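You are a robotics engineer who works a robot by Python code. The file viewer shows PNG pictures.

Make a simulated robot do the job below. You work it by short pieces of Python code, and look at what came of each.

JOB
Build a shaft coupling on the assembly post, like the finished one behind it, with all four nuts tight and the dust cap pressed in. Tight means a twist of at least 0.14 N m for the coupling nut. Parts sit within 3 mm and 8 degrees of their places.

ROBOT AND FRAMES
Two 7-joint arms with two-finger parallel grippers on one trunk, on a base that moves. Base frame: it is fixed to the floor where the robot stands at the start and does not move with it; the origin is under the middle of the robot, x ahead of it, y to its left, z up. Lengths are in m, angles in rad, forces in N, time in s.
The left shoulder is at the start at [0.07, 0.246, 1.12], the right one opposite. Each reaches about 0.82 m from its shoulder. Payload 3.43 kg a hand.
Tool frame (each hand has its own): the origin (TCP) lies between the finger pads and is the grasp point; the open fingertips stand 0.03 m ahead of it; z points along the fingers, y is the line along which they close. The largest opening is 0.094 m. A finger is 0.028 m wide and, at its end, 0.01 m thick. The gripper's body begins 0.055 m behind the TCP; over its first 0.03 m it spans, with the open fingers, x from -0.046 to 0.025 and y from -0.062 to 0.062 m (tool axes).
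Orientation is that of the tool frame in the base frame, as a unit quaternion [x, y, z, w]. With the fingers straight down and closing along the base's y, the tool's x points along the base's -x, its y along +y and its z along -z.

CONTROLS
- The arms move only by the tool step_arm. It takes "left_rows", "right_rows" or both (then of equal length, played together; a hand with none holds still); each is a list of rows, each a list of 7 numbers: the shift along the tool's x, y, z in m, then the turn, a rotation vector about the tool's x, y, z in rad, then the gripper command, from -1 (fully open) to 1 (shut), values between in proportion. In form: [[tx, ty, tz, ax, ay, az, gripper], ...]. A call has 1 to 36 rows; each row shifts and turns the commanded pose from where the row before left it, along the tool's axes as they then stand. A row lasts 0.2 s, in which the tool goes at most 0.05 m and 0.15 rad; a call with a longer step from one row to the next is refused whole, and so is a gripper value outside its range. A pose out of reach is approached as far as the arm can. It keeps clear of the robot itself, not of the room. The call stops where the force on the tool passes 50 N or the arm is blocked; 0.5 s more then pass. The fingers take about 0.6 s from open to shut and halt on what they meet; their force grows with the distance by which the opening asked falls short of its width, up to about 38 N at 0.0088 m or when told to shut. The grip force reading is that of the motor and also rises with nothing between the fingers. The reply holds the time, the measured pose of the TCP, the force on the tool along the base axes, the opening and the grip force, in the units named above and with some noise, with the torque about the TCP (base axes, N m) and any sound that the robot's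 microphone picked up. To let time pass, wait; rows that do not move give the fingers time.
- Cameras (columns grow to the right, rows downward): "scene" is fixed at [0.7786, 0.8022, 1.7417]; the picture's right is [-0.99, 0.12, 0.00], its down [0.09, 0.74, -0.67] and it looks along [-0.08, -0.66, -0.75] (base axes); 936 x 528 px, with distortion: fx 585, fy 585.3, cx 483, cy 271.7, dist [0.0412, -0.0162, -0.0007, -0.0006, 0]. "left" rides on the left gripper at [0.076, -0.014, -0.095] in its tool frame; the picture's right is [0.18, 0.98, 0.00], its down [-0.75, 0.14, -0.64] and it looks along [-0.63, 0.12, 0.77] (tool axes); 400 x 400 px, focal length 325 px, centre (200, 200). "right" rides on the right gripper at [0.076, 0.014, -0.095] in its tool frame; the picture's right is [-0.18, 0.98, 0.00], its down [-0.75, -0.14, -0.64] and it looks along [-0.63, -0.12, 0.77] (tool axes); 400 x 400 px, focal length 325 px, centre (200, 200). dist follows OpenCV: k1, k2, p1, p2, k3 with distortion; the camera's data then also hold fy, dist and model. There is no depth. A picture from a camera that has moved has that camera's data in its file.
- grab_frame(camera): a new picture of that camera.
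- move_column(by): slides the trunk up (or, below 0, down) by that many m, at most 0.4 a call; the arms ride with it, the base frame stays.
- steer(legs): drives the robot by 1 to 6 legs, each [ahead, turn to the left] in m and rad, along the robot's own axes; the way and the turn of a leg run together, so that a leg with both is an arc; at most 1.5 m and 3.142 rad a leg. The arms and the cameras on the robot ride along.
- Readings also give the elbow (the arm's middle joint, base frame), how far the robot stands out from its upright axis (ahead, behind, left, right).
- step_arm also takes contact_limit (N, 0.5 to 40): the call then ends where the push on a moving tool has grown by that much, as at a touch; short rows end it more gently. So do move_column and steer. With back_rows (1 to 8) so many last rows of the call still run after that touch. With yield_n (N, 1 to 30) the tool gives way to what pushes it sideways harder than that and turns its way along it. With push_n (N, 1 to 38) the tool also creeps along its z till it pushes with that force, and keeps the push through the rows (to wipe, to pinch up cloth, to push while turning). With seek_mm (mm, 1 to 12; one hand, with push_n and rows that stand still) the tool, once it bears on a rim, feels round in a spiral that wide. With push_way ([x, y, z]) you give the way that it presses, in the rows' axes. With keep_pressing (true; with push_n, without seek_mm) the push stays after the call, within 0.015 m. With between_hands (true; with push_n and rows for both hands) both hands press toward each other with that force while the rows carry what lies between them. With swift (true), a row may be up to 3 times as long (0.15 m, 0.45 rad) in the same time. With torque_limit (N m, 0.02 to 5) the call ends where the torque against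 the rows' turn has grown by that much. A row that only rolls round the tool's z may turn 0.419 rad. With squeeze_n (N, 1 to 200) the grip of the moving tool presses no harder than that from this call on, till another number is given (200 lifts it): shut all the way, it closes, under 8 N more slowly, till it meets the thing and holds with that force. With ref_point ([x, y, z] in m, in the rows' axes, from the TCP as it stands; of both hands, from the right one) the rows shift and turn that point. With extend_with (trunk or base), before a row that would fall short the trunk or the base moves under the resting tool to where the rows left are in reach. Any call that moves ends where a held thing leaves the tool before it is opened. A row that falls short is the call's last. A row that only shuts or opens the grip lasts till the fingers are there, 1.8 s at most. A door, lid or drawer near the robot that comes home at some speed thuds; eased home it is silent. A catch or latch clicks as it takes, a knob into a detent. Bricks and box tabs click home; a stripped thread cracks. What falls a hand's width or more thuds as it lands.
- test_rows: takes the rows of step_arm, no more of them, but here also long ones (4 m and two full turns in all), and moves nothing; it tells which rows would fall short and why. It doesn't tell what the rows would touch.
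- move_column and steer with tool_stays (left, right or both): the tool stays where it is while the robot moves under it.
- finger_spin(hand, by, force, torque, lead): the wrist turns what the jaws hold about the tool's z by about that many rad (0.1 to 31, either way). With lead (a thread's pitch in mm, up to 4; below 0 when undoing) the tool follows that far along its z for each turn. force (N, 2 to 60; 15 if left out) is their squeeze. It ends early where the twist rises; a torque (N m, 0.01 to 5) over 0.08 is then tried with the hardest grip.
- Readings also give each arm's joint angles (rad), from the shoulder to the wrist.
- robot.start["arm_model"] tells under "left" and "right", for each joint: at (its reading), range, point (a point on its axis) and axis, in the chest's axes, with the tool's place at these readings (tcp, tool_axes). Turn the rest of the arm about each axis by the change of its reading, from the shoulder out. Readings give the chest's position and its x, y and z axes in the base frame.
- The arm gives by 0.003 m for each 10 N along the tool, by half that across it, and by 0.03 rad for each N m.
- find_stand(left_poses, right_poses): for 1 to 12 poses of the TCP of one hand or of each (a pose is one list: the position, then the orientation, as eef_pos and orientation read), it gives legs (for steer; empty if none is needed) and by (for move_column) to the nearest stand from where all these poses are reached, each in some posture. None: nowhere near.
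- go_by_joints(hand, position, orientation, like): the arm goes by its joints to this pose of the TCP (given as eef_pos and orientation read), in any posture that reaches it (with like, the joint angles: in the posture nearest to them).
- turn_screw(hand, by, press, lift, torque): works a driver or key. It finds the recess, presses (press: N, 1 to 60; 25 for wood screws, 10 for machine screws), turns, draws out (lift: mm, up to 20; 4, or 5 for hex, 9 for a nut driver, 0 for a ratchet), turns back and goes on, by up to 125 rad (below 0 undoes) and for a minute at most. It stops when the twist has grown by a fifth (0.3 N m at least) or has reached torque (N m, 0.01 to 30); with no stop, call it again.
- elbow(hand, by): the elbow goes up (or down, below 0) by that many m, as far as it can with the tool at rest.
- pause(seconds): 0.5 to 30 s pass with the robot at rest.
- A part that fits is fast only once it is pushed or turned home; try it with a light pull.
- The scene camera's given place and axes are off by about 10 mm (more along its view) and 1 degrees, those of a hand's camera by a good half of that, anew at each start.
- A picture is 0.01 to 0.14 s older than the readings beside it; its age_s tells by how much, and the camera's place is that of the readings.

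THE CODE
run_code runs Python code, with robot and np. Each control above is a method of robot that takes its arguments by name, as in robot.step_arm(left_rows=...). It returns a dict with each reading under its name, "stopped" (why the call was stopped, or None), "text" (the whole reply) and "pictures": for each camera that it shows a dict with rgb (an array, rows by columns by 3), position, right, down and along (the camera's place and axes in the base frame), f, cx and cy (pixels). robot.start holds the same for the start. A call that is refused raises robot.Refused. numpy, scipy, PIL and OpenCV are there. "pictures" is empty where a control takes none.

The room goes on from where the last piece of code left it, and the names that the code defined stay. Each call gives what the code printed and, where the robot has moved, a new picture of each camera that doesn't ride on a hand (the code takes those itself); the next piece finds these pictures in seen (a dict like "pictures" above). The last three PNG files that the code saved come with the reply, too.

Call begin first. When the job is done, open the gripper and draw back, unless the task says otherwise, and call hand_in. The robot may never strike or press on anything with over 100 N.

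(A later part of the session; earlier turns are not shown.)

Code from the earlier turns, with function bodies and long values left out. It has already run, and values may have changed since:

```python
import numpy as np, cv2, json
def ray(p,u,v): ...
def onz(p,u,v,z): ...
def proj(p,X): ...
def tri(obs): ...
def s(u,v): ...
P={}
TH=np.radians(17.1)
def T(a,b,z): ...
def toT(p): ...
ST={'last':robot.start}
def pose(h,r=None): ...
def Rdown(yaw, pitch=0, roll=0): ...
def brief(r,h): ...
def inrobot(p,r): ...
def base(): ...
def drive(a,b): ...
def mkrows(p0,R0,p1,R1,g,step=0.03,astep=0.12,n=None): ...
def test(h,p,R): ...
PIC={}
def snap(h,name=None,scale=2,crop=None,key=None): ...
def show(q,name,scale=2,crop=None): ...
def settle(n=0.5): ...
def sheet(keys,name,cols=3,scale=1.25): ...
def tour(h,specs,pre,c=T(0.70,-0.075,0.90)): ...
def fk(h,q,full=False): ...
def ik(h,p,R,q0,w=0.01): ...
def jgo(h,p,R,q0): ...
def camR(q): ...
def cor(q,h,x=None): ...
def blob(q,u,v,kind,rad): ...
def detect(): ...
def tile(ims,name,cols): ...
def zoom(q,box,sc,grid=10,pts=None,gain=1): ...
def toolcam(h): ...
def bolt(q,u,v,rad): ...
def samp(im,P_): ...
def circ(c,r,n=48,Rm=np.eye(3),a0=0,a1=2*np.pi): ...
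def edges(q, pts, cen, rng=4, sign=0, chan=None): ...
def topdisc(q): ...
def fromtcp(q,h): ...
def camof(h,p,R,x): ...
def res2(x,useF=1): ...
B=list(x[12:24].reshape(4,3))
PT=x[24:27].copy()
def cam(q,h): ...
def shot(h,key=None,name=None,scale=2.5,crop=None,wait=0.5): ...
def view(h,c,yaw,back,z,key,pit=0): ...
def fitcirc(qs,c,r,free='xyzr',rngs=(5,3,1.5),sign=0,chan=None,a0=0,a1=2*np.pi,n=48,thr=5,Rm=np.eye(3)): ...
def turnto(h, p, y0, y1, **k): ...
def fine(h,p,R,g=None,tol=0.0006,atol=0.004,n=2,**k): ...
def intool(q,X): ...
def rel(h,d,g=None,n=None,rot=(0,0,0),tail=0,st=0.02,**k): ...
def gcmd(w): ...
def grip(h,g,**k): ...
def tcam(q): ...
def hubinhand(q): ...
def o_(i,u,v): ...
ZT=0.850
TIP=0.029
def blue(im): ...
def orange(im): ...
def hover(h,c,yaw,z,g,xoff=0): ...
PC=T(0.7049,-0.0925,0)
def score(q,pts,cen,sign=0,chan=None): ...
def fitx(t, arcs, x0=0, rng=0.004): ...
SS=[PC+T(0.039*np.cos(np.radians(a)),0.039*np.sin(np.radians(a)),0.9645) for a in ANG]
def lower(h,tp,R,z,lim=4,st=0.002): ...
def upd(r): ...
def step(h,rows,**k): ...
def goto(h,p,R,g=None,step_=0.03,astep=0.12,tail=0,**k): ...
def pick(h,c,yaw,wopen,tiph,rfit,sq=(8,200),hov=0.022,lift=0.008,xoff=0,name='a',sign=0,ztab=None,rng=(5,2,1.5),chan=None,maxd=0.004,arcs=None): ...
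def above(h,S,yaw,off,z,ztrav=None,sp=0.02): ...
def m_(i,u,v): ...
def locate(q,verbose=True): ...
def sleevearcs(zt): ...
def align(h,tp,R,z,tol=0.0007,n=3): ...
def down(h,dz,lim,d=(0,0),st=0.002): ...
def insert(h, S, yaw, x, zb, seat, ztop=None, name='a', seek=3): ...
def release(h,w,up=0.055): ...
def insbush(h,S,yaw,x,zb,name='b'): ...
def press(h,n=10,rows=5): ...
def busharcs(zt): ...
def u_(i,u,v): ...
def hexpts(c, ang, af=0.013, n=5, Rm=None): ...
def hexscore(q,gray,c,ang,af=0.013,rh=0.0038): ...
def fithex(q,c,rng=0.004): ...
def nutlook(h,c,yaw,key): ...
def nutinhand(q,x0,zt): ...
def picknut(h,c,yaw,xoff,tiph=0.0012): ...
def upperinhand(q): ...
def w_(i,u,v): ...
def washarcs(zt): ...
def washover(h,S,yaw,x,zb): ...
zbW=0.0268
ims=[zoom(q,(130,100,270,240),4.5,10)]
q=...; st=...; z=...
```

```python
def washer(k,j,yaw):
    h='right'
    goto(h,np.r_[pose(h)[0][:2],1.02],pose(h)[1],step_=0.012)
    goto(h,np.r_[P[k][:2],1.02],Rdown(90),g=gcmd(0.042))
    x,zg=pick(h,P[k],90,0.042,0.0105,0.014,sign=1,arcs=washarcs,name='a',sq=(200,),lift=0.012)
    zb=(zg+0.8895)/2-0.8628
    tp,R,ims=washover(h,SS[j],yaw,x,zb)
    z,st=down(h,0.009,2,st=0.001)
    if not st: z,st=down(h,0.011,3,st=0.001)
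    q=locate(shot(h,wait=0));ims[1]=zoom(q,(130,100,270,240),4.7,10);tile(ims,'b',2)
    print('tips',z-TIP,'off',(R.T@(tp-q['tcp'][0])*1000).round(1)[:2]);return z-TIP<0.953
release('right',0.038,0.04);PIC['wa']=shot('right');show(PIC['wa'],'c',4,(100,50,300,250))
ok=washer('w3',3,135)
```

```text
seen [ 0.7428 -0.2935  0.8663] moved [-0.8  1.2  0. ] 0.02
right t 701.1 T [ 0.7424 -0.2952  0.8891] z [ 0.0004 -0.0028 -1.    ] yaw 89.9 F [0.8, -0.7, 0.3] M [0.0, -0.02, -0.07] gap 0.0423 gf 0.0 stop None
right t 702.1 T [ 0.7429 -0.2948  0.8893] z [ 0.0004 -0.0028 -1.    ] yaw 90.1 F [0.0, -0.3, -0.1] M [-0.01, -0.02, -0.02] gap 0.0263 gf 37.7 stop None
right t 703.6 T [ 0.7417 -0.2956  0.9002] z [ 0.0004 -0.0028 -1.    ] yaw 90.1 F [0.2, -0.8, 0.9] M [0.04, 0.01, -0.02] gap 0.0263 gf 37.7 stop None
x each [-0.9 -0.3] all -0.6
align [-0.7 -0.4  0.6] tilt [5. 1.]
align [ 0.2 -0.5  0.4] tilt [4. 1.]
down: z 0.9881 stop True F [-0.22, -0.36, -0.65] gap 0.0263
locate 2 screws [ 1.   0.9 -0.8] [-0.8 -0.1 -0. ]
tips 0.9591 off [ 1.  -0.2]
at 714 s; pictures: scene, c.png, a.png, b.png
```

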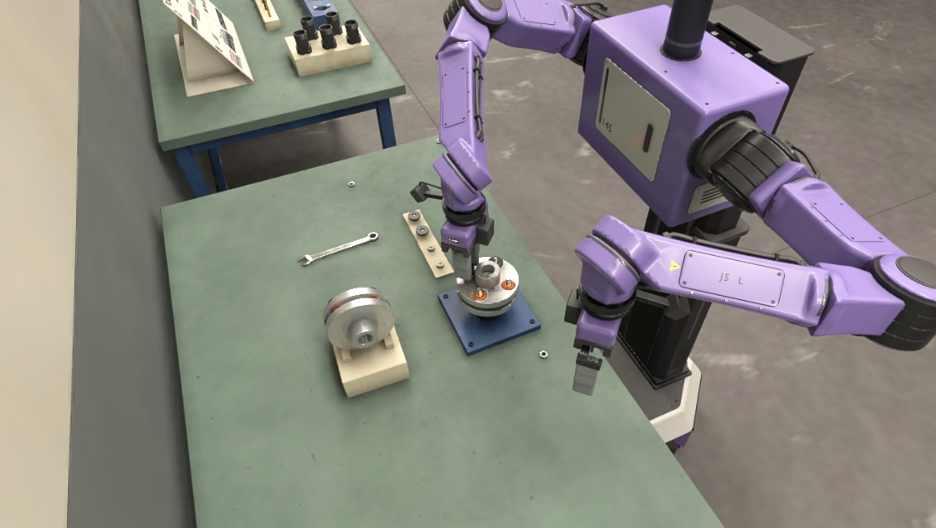

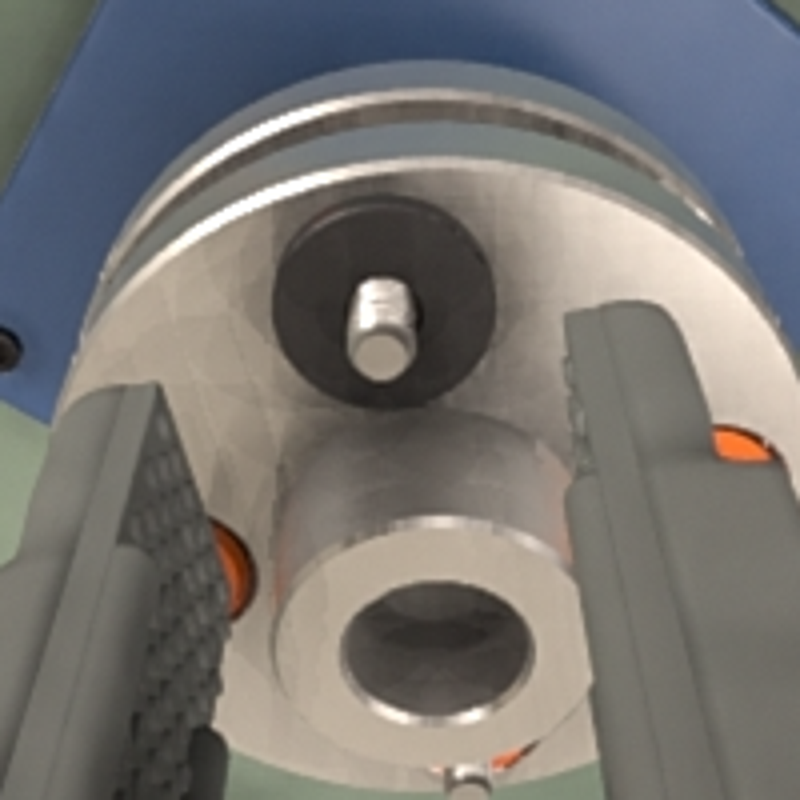

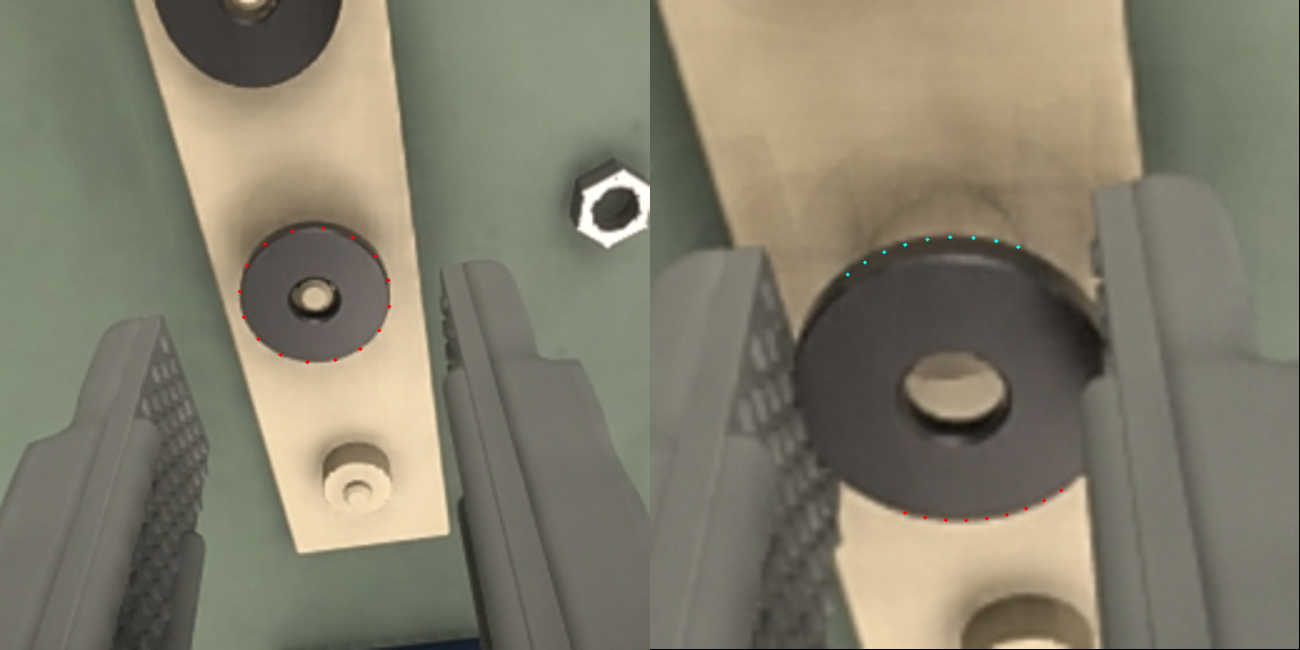

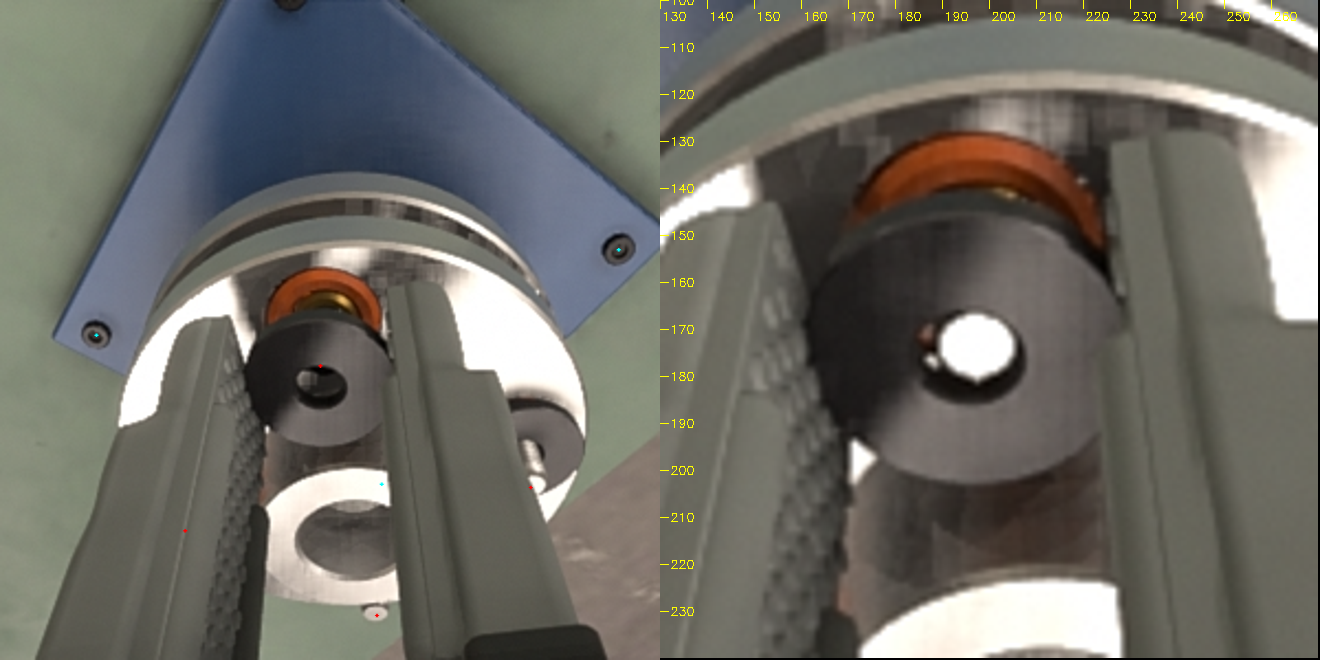

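```python
rel('right',[0.0008,0.0004,0.0005],n=1,tail=1)
z,st=down('right',0.012,3.5,st=0.001);print('tips',z-TIP)
q=shot('right',wait=0);tile([zoom(q,(130,100,270,240),4.7,10)],'a',1)
```

```text
down: z 0.9795 stop True F [-0.07, -0.3, 0.3] gap 0.0263
tips 0.9505
at 719 s; pictures: scene, a.png
```

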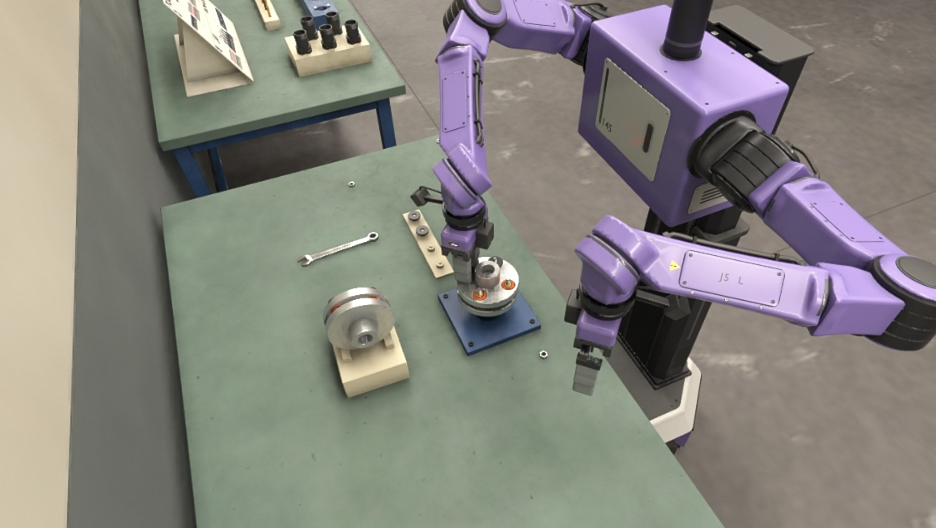

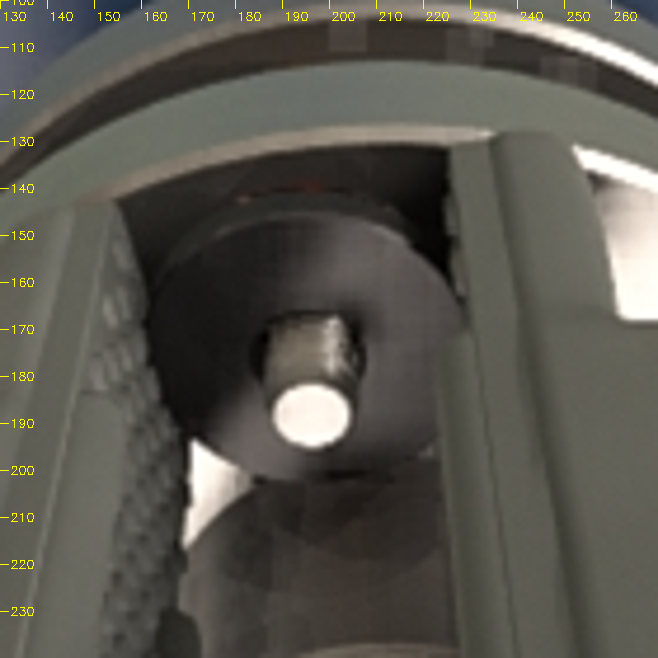

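```python
release('right',0.038,0.045)
qa=np.array(ST['last']['right_joint angles']);print(qa)
for j,ys in [(0,(45,225)),(1,(-45,135,315))]:
    for y in ys:
        q0=qa.copy();q0[6]-=np.radians(y-135);q,e=ik('right',SS[j]+[0,0,0.02],Rdown(y),q0);print(j,y,q.round(2),round(e,3))
print(test('right',SS[0]+[0,0,0.055],Rdown(225)))
print(test('right',SS[1]+[0,0,0.055],Rdown(-40)))
```

```text
[ 2.066 -0.019  1.127  1.325 -0.494 -1.56  -0.761]
0 45 [ 1.96 -0.22  1.11  1.11 -0.52 -1.54  0.81] 0.0
0 225 [ 1.96 -0.22  1.11  1.11 -0.52 -1.54 -2.33] 0.0
1 -45 [ 2.05 -0.17  1.13  1.36 -0.55 -1.44  2.5 ] 0.0
1 135 [ 2.05 -0.17  1.13  1.36 -0.55 -1.44 -0.64] 0.0
1 315 [ 1.08 -0.23  2.13  1.36 -1.03 -2.79 -3.  ] 0.0
every row is in reach
every row is in reach
at 721 s; pictures: scene
```

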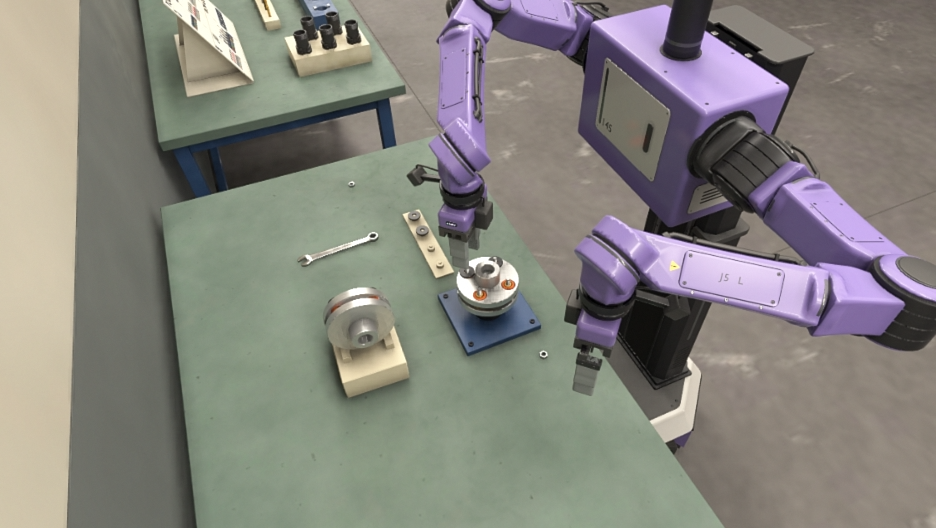

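```python
goto('left',T(0.66,0.24,1.05),Rdown(-45))
ok=washer('w2',0,225)
```

```text
seen [ 0.7429 -0.3475  0.8663] moved [ 0.1 -0.6  0. ] 0.04
right t 730.7 T [ 0.7437 -0.3474  0.8891] z [ 0.0008  0.0044 -1.    ] yaw 90.1 F [0.0, 0.8, -0.7] M [-0.01, -0.03, 0.07] gap 0.0424 gf 0.2 stop None
right t 731.7 T [ 0.744  -0.3472  0.8889] z [ 0.0008  0.0044 -1.    ] yaw 90.1 F [-0.1, -0.7, 1.3] M [-0.01, -0.02, 0.02] gap 0.0262 gf 38.6 stop None
right t 733.3 T [ 0.7429 -0.3477  0.9012] z [ 0.0008  0.0044 -1.    ] yaw 90.1 F [0.2, 0.3, -0.1] M [0.01, 0.02, -0.03] gap 0.0262 gf 37.5 stop None
x each [-1.2 -0.7] all -0.9
align [0.1 0.2 1.2] tilt [ 1. -2.]
down: z 0.9896 stop True F [0.19, -1.52, -0.51] gap 0.0262
locate 2 screws [ 1.3  0.2 -0.5] [ 0.4 -0.7 -0.6]
tips 0.9606 off [ 0.7 -0.5]
at 746 s; pictures: scene, a.png, b.png
```

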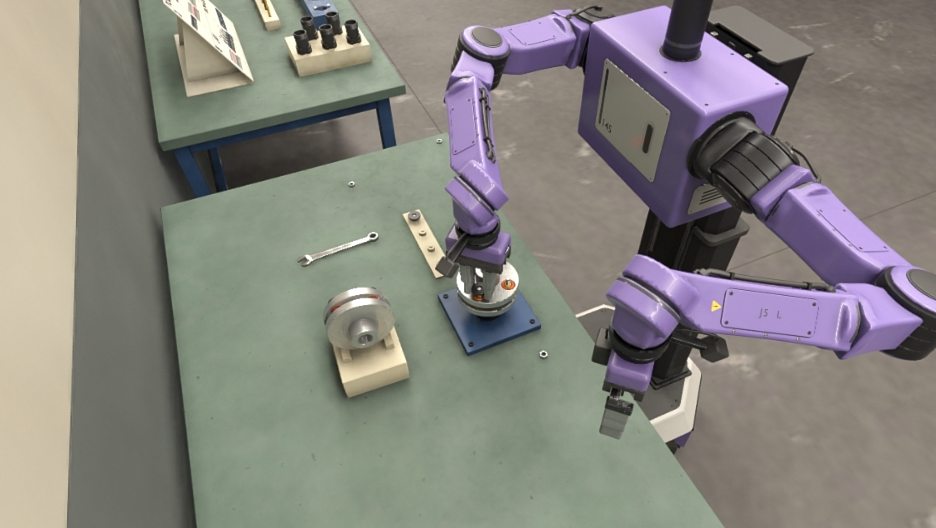

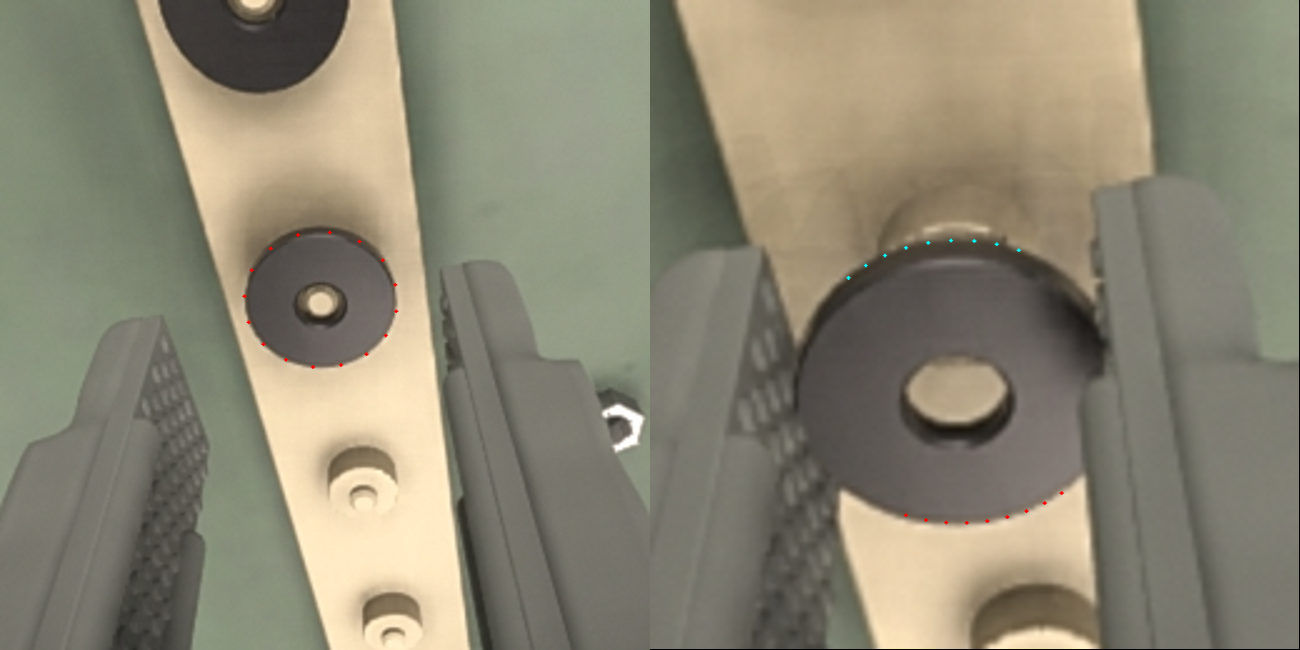

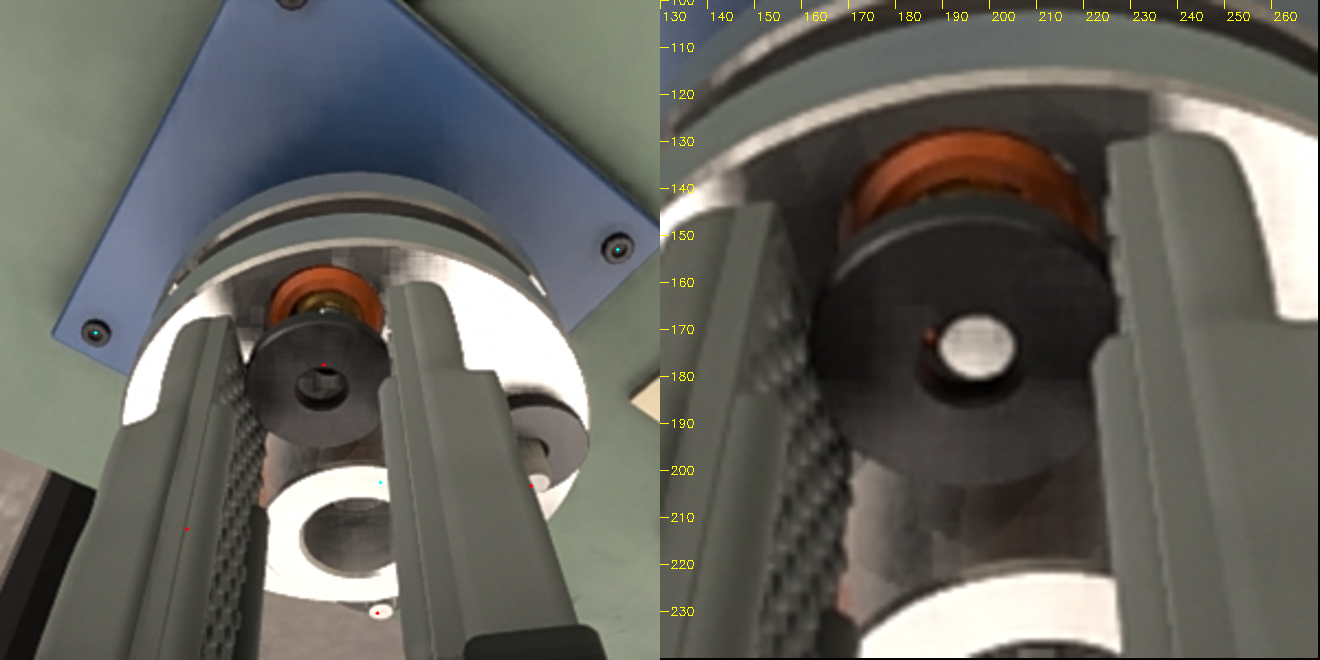

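```python
rel('right',[0.0007,0.0003,0.0005],n=1,tail=1)
z,st=down('right',0.013,3.5,st=0.001);print('tips',z-TIP)
assert z-TIP<0.953
release('right',0.038,0.045)
goto('right',T(0.74,-0.2,1.025),Rdown(150))
def washer(k,j,yaw):
    h='right'
    goto(h,np.r_[P[k][:2],1.02],Rdown(90),g=gcmd(0.042))
    x,zg=pick(h,P[k],90,0.042,0.0105,0.014,sign=1,arcs=washarcs,name='a',sq=(200,),lift=0.012)
    zb=(zg+0.8895)/2-0.8628
    tp,R,ims=washover(h,SS[j],yaw,x-0.0004,zb)
    z,st=down(h,0.009,3,st=0.001)
    if not st: z,st=down(h,0.011,3.5,st=0.001)
    q=locate(shot(h,wait=0));ims[1]=zoom(q,(130,100,270,240),4.7,10);tile(ims,'b',2)
    print('tips',z-TIP,'off',(R.T@(tp-q['tcp'][0])*1000).round(1)[:2]);return z-TIP<0.953
ok=washer('w1',1,-45)
```

```text
down: z 0.9799 stop True F [-0.58, -2.37, 0.61] gap 0.0262
tips 0.9509
seen [ 0.7419 -0.3991  0.8663] moved [-0.6 -0.6  0. ] 0.13
right t 761.6 T [ 0.7428 -0.3988  0.8904] z [-0.0048  0.0036 -1.    ] yaw 90.1 F [0.0, 0.1, 0.4] M [-0.01, -0.02, 0.0] gap 0.0421 gf 0.0 stop None
right t 762.6 T [ 0.7425 -0.3992  0.8903] z [-0.0048  0.0036 -1.    ] yaw 90.1 F [0.3, 0.4, 0.7] M [0.01, 0.05, -0.02] gap 0.0266 gf 37.5 stop None
right t 764.1 T [ 0.7429 -0.3989  0.9013] z [-0.0048  0.0036 -1.    ] yaw 90.1 F [1.2, 0.5, 0.6] M [-0.02, -0.01, -0.01] gap 0.0266 gf 37.9 stop None
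x each [0.2 0.2] all 0.2
align [ 0.8  1.3 -0.8] tilt [-2. -1.]
align [ 0.5 -0.8 -0.8] tilt [-4. -3.]
align [-0.5  0.3  0.7] tilt [5. 4.]
down: z 0.9912 stop True F [1.26, -0.07, 0.29] gap 0.0266
locate 2 screws [-0.1  1.1 -0.7] [ 0.8 -0.7 -0.3]
tips 0.9621999999999999 off [-0.2  0.5]
at 780 s; pictures: scene, a.png, b.png
```

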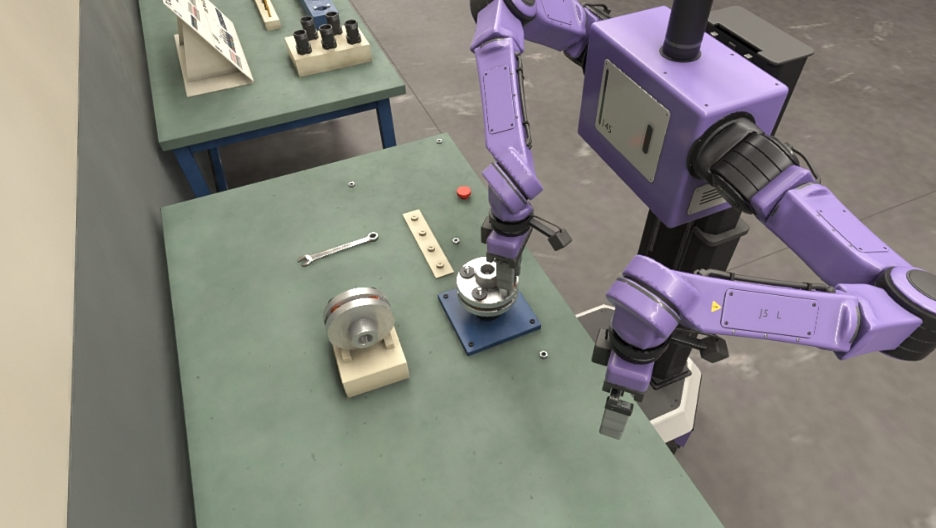

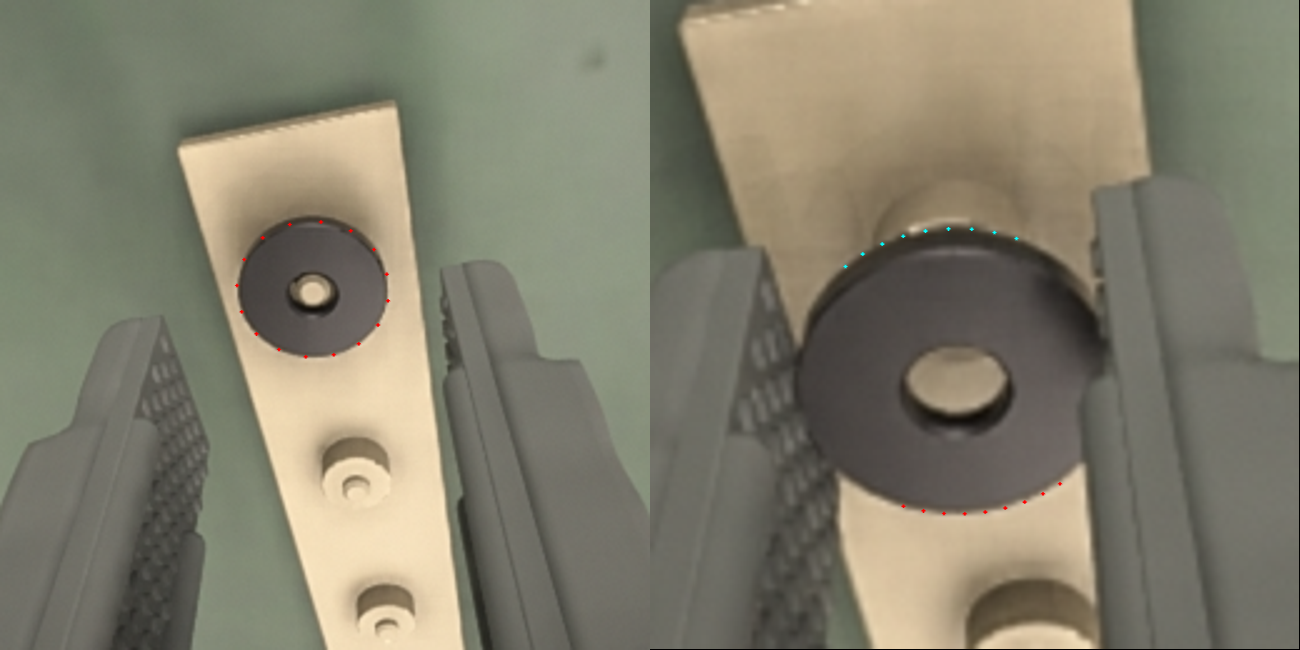

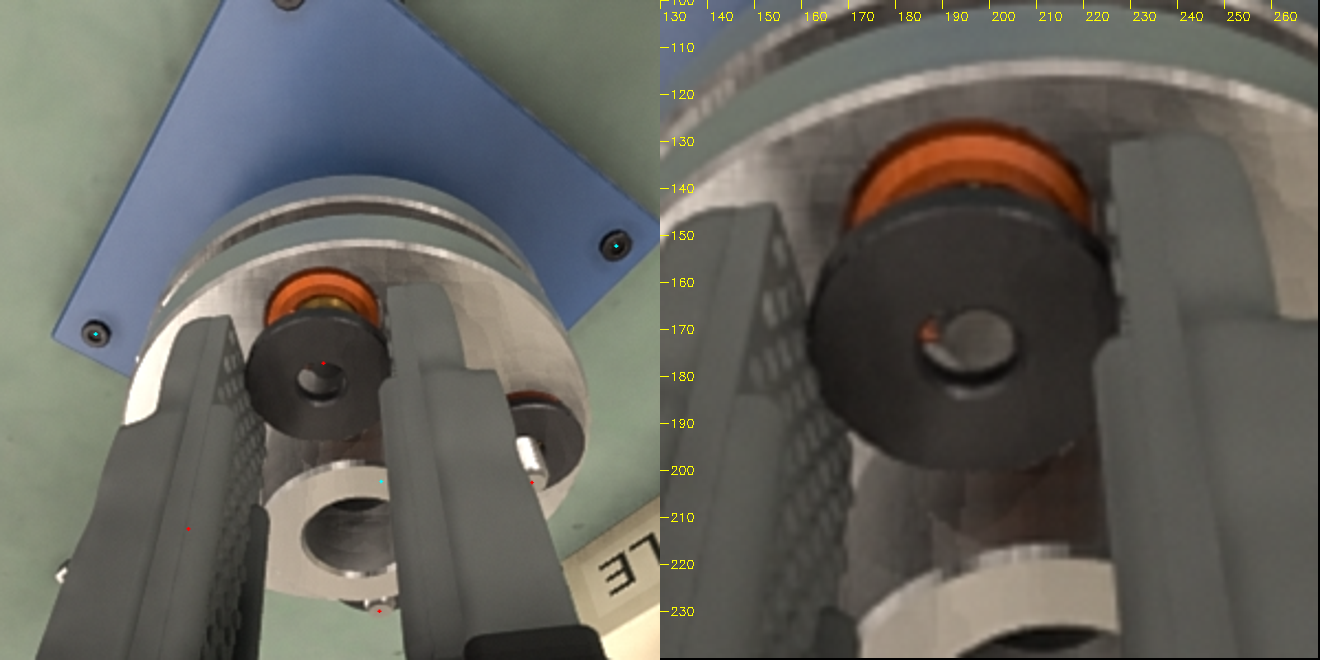

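```python
rel('right',[0.0,0.0009,0.0003],n=1,tail=1)
z,st=down('right',0.015,3.5,st=0.001);print('tips',z-TIP)
assert z-TIP<0.953
release('right',0.038,0.05)
goto('right',np.r_[PC[:2],1.04],Rdown(-20),g=-1)
for i,y in enumerate((0,90,180)): view('right',PT,y,0.02,1.035,'aw%d'%i)
ims=[]
for i in range(3):
    q=locate(PIC['aw%d'%i]);PIC['awl%d'%i]=q;u,v=proj(q,PT)[0]
    ims.append(zoom(q,(u-110,v-130,u+110,v+90),3,10,[proj(q,SS)]))
tile(ims,'a',2)
```

```text
down: z 0.9793 stop True F [0.59, -1.44, 0.63] gap 0.0266
tips 0.9502999999999999
locate 1 screws [-0.3  0.6  0.1] [ 0.5 -0.1 -0. ]
locate 1 screws [-0.6 -0.2 -0.1] [ 0.5 -0.1  0.2]
locate 1 screws [0.  0.8 0.3] [-0.7 -0.2 -0.2]
at 797 s; pictures: scene, a.png
```

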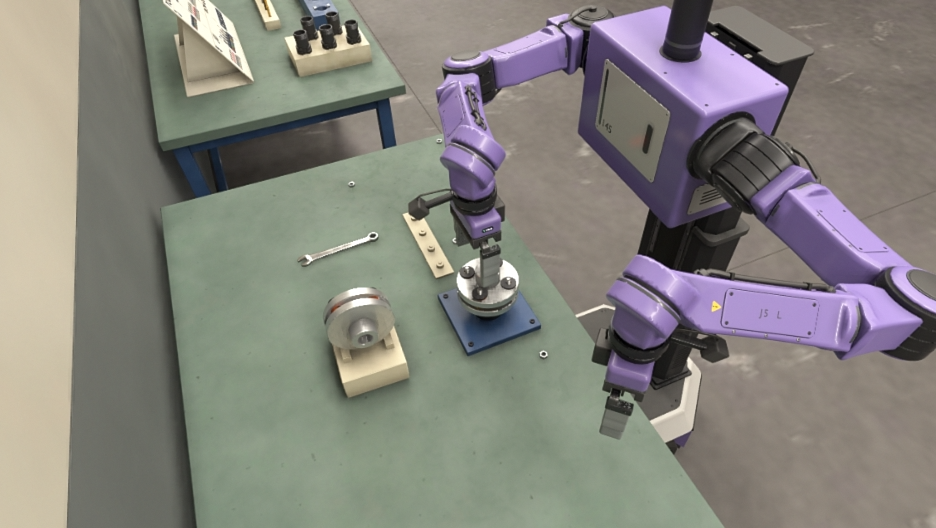

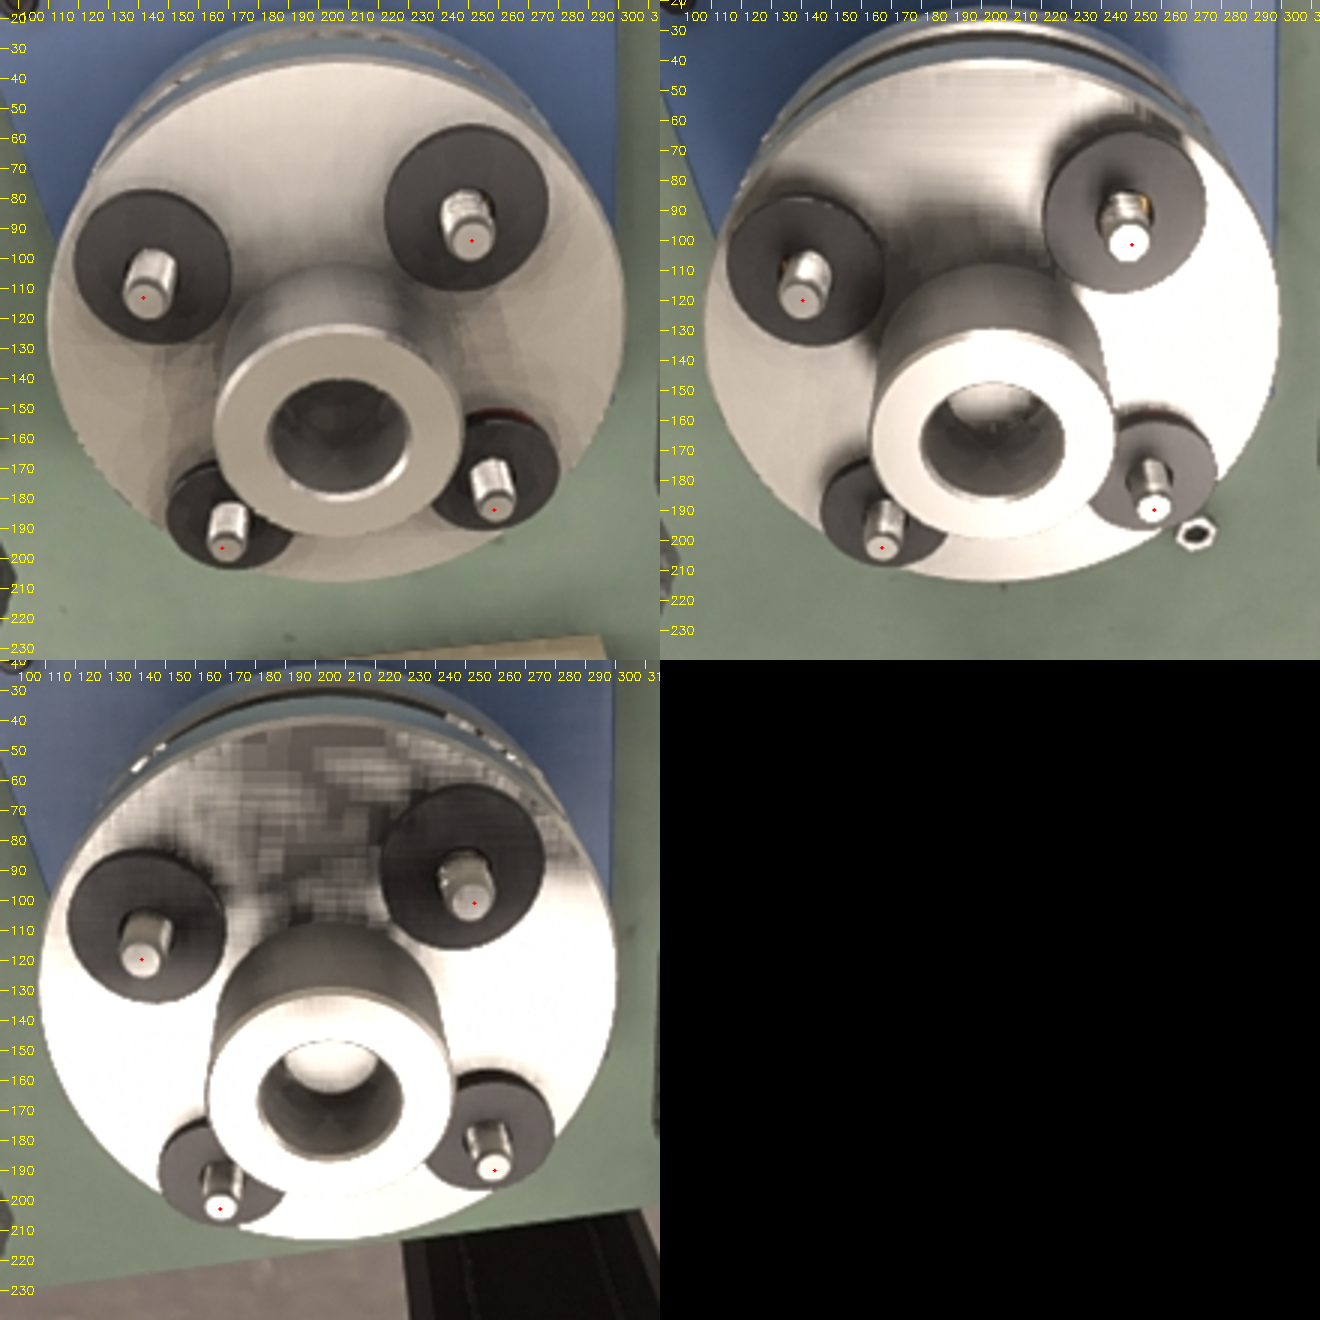

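```python
ZN=0.8567
P['nutC'][2]=ZN
goto('right',T(0.69,-0.25,1.03),Rdown(100))
goto('right',np.r_[P['nutC'][:2],0.96],Rdown(70))
cc,ang,i1=nutlook('right',P['nutC'],70,'n1')
def gripyaw(ang,near):
    y=ang-90;return y+60*round((near-y)/60)
def picknut(h,c,yaw,xoff,tiph=0.0012):
    R=Rdown(yaw);zt=ZT+TIP+tiph
    goto(h,np.r_[c[:2],0.905]-R[:,0]*xoff,R,g=gcmd(0.028),step_=0.02)
    q=shot(h);cc,a,s=fithex(q,c,0.0025);print('seen',toT(cc),np.degrees(a-TH)%60,s)
    r=goto(h,np.r_[cc[:2],zt+0.002]-R[:,0]*xoff,R,step_=0.003,contact_limit=3)
    z,st=down(h,0.006,2,st=0.001)
    if not st: print('no touch')
    rel(h,[0,0,-tiph],n=1,tail=1);brief(settle(),h)
    q0=shot(h,'pre',wait=0)
    for s in (8,200): r=grip(h,1,squeeze_n=s)
    brief(r,h)
    rel(h,[0,0,-0.008],st=0.004);q=shot(h,'held');brief(ST['last'],h)
    t=tcam(q0);zn=TIP+tiph-(ZN-ZT);c0,a,s=fithex(t,np.array([xoff,0,zn]),0.003);print('before closing',c0,np.degrees(a)%60,s)
    x,im=nutinhand(q,c0[0],zn);u,v=proj(t,c0)[0]
    return c0[0],x,[zoom(t,(u-40,v-45,u+40,v+35),8,10,[proj(t,hexpts(c0,a)[0])]),im]
x0,x1,ims=picknut('right',cc,gripyaw(ang,75),-0.007);tile(ims,'a',2)
```

```text
nut [ 0.6859 -0.298   0.8567] flat normal 51.3 score 18.0
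seen [ 0.6861 -0.2973  0.8567] 50.542482866012726 18.57161362354425
down: z 0.8806 stop True F [0.1, -0.2, 0.29] gap 0.0279
right t 809.1 T [ 0.685  -0.3036  0.8823] z [ 0. -0. -1.] yaw 81.3 F [-0.7, 0.3, -0.1] M [0.05, -0.03, 0.01] gap 0.0279 gf 0.0 stop None
right t 811.8 T [ 0.6848 -0.3032  0.8825] z [ 0.0002 -0.0028 -1.    ] yaw 81.3 F [0.3, 0.4, 0.0] M [-0.01, -0.02, 0.0] gap 0.0123 gf 33.1 stop None
right t 813.3 T [ 0.6847 -0.3032  0.8886] z [ 0.0002 -0.0028 -1.    ] yaw 81.3 F [0.0, -0.4, 0.1] M [-0.02, 0.01, 0.02] gap 0.0123 gf 33.1 stop None
before closing [-0.0058  0.0005  0.0235] 29.125155215744414 18.99583534975668
nut x each [-5. -5.] all -5.0
at 813 s; pictures: scene, a.png
```

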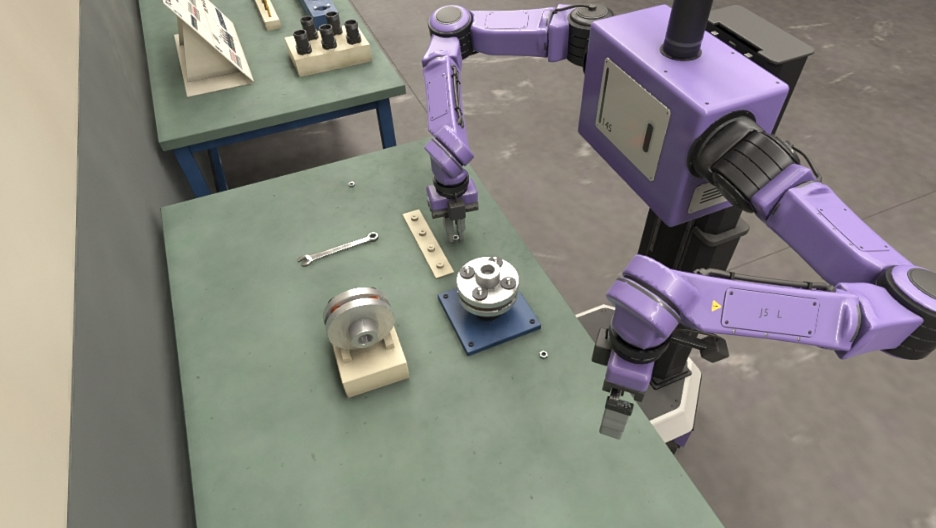

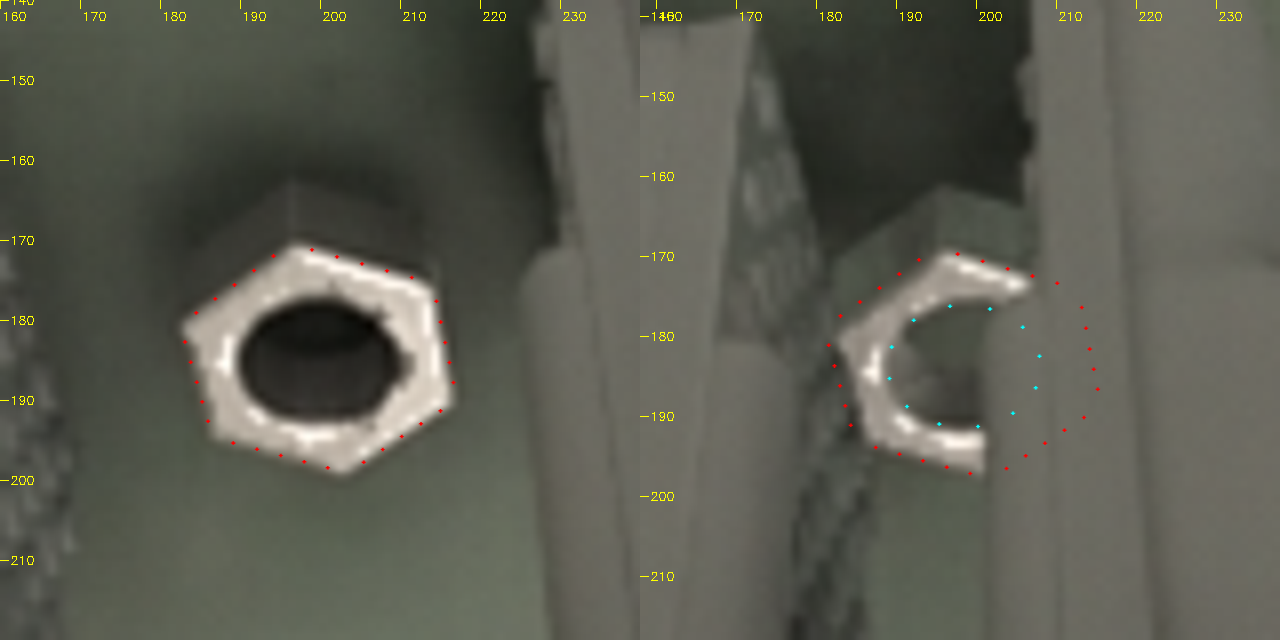

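```python
def nutheld(q,x0,zt):
    from scipy.optimize import minimize
    t=tcam(q);gray=t['rgb'].astype(float)[...,0]*0.7+t['rgb'][...,2]*0.3;sg=1 if q['h']=='right' else -1
    P0,N=hexpts(np.zeros(3),np.pi/2,n=7);m=(sg*P0[:,1]<0.0)|((P0[:,0]>0)&(sg*P0[:,1]<0.003));P0,N=P0[m],N[m]
    C=circ(np.zeros(3),0.004,32);C=C[sg*C[:,1]<0.0003];Nc=C/0.004
    f=lambda g:np.mean(np.sign(g)*np.sqrt(np.abs(g)))
    def sc(x):
        c=np.array([x[0]/1000,x[1]/1000,zt])
        return f(samp(gray,proj(t,c+P0-N*0.0005))-samp(gray,proj(t,c+P0+N*0.0005)))+0.7*f(samp(gray,proj(t,c+C+Nc*0.0005))-samp(gray,proj(t,c+C-Nc*0.0005)))
    G=[(sc((x,y)),x,y) for x in x0*1000+np.arange(-2.5,2.6,0.15) for y in np.arange(-1.2,1.21,0.15)];s,x,y=max(G)
    c=np.array([x/1000,y/1000,zt]);u,v=proj(t,c)[0];print('nut in hand',(c*1000).round(1),round(s,1))
    return c,zoom(t,(u-35,v-40,u+35,v+30),8,10,[proj(t,c+P0),proj(t,c+C[::2])])
zn=0.0238
cn,im=nutheld(PIC['held'],-0.0055,zn)
zbN=zn+0.0067
def nutover(h,j,yaw,cn,dz=0.003):
    z=0.966+cn[2]+0.0067+dz
    tp,R=above(h,SS[j],yaw,cn[:2],z,ztrav=1.02)
    q,d=align(h,tp,R,z,tol=0.0005,n=4)
    return tp,R,q
tp,R,q=nutover('right',2,73,cn,0.008)
p,R1=q['tcp'];hole=p+R1@cn
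tile([im,zoom(q,(50,0,350,300),2.2,0,[proj(q,SS),proj(q,B)]),zoom(q,(150,110,250,210),6.6,10,[proj(q,circ(SS[2],0.003,12)),proj(q,circ(np.r_[SS[2][:2],0.9545],0.014,30))],gain=1.3)],'a',2)
```

```text
nut in hand [-5.3  0.3 23.8] 13.6
align [-0.6  0.6 -0.1] tilt [5. 4.]
align [-0.6  0.5 -0.1] tilt [5. 4.]
align [-0.3  0.1 -0.3] tilt [-5. -2.]
at 822 s; pictures: scene, a.png
```

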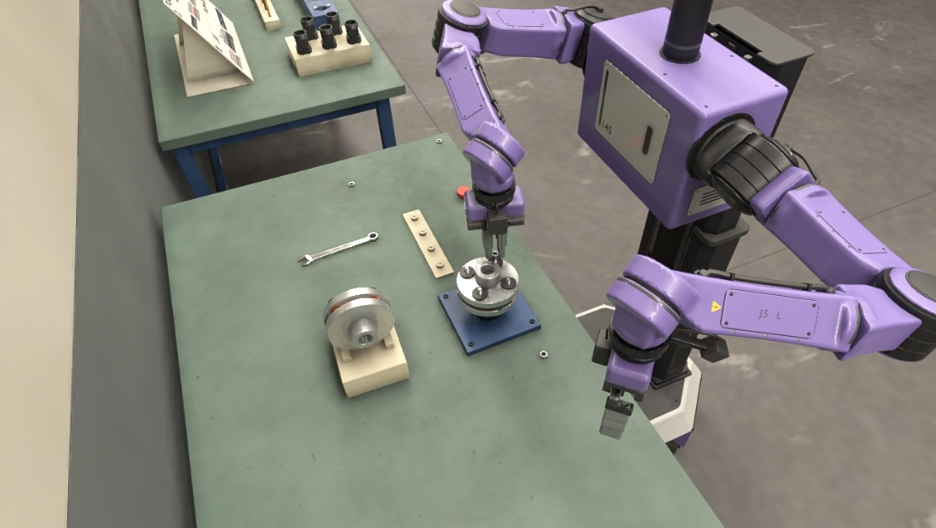

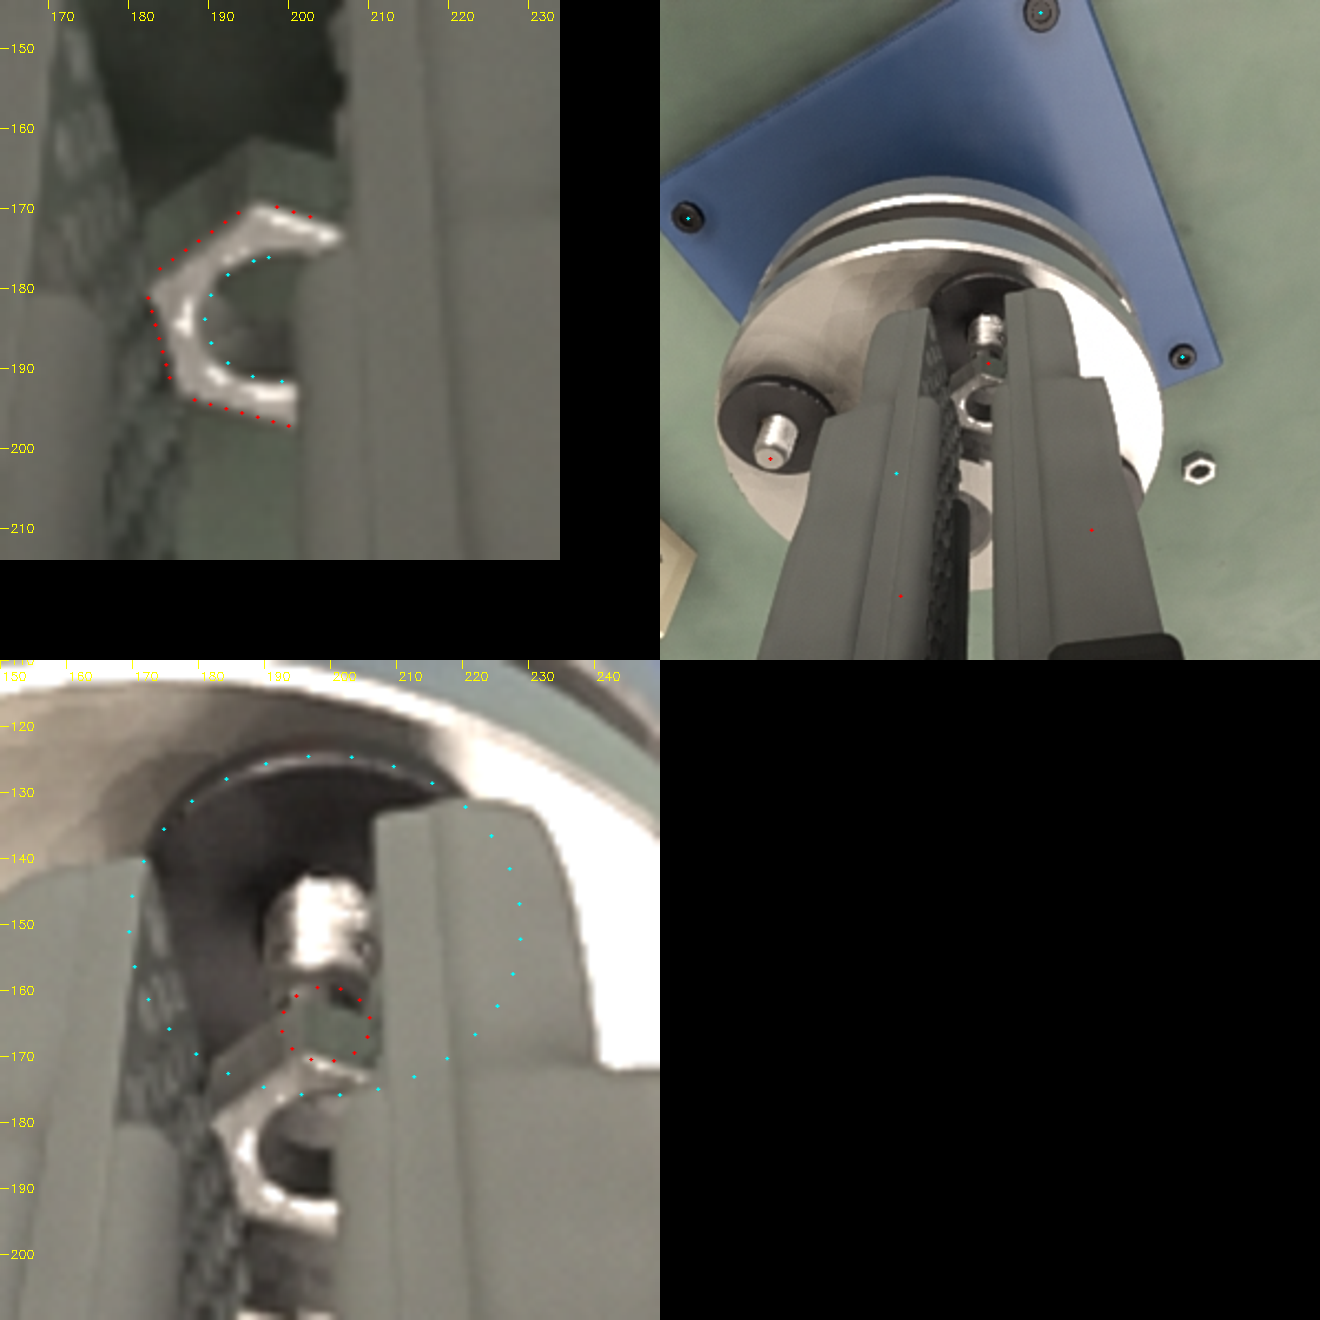

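```python
z,st=down('right',0.014,2.5,st=0.001,d=(-0.0002,0))
def state(h,tp,R,j,cn):
    q=locate(shot(h,wait=0),False);p,R1=q['tcp'];c=p+R1@cn
    print('nut underside below tip %.1f'%((0.966-(c[2]-0.0067))*1000),'stud-nut (tool)',(R1.T@(SS[j]-c)*1000).round(1)[:2],'tilt',(R1[:2,2]*1000).round(0));return q
q=state('right',tp,R,2,cn);ims=[zoom(q,(160,130,240,210),8,10,[proj(q,circ(SS[2],0.003,12))],gain=1.3)]
r=rel('right',[0,0,0],n=8,push_n=4);brief(r,'right');print(r['right_mean force'])
q=state('right',tp,R,2,cn);ims.append(zoom(q,(160,130,240,210),8,10,[proj(q,circ(SS[2],0.003,12))],gain=1.3));tile(ims,'a',2)
```

```text
down: z 0.9918 stop True F [-0.62, -1.74, -0.23] gap 0.0123
nut underside below tip 4.6 stud-nut (tool) [-1.4  0.1] tilt [-5. -3.]
right t 827.7 T [ 0.6752 -0.1257  0.9917] z [-0.0057 -0.0028 -1.    ] yaw 72.7 F [-2.5, -4.2, 4.2] M [-0.07, 0.05, 0.0] gap 0.0123 gf 32.4 stop None
[-2.03, -3.48, 4.04]
nut underside below tip 4.6 stud-nut (tool) [-1.3  0.2] tilt [-5. -3.]
at 828 s; pictures: scene, a.png
```

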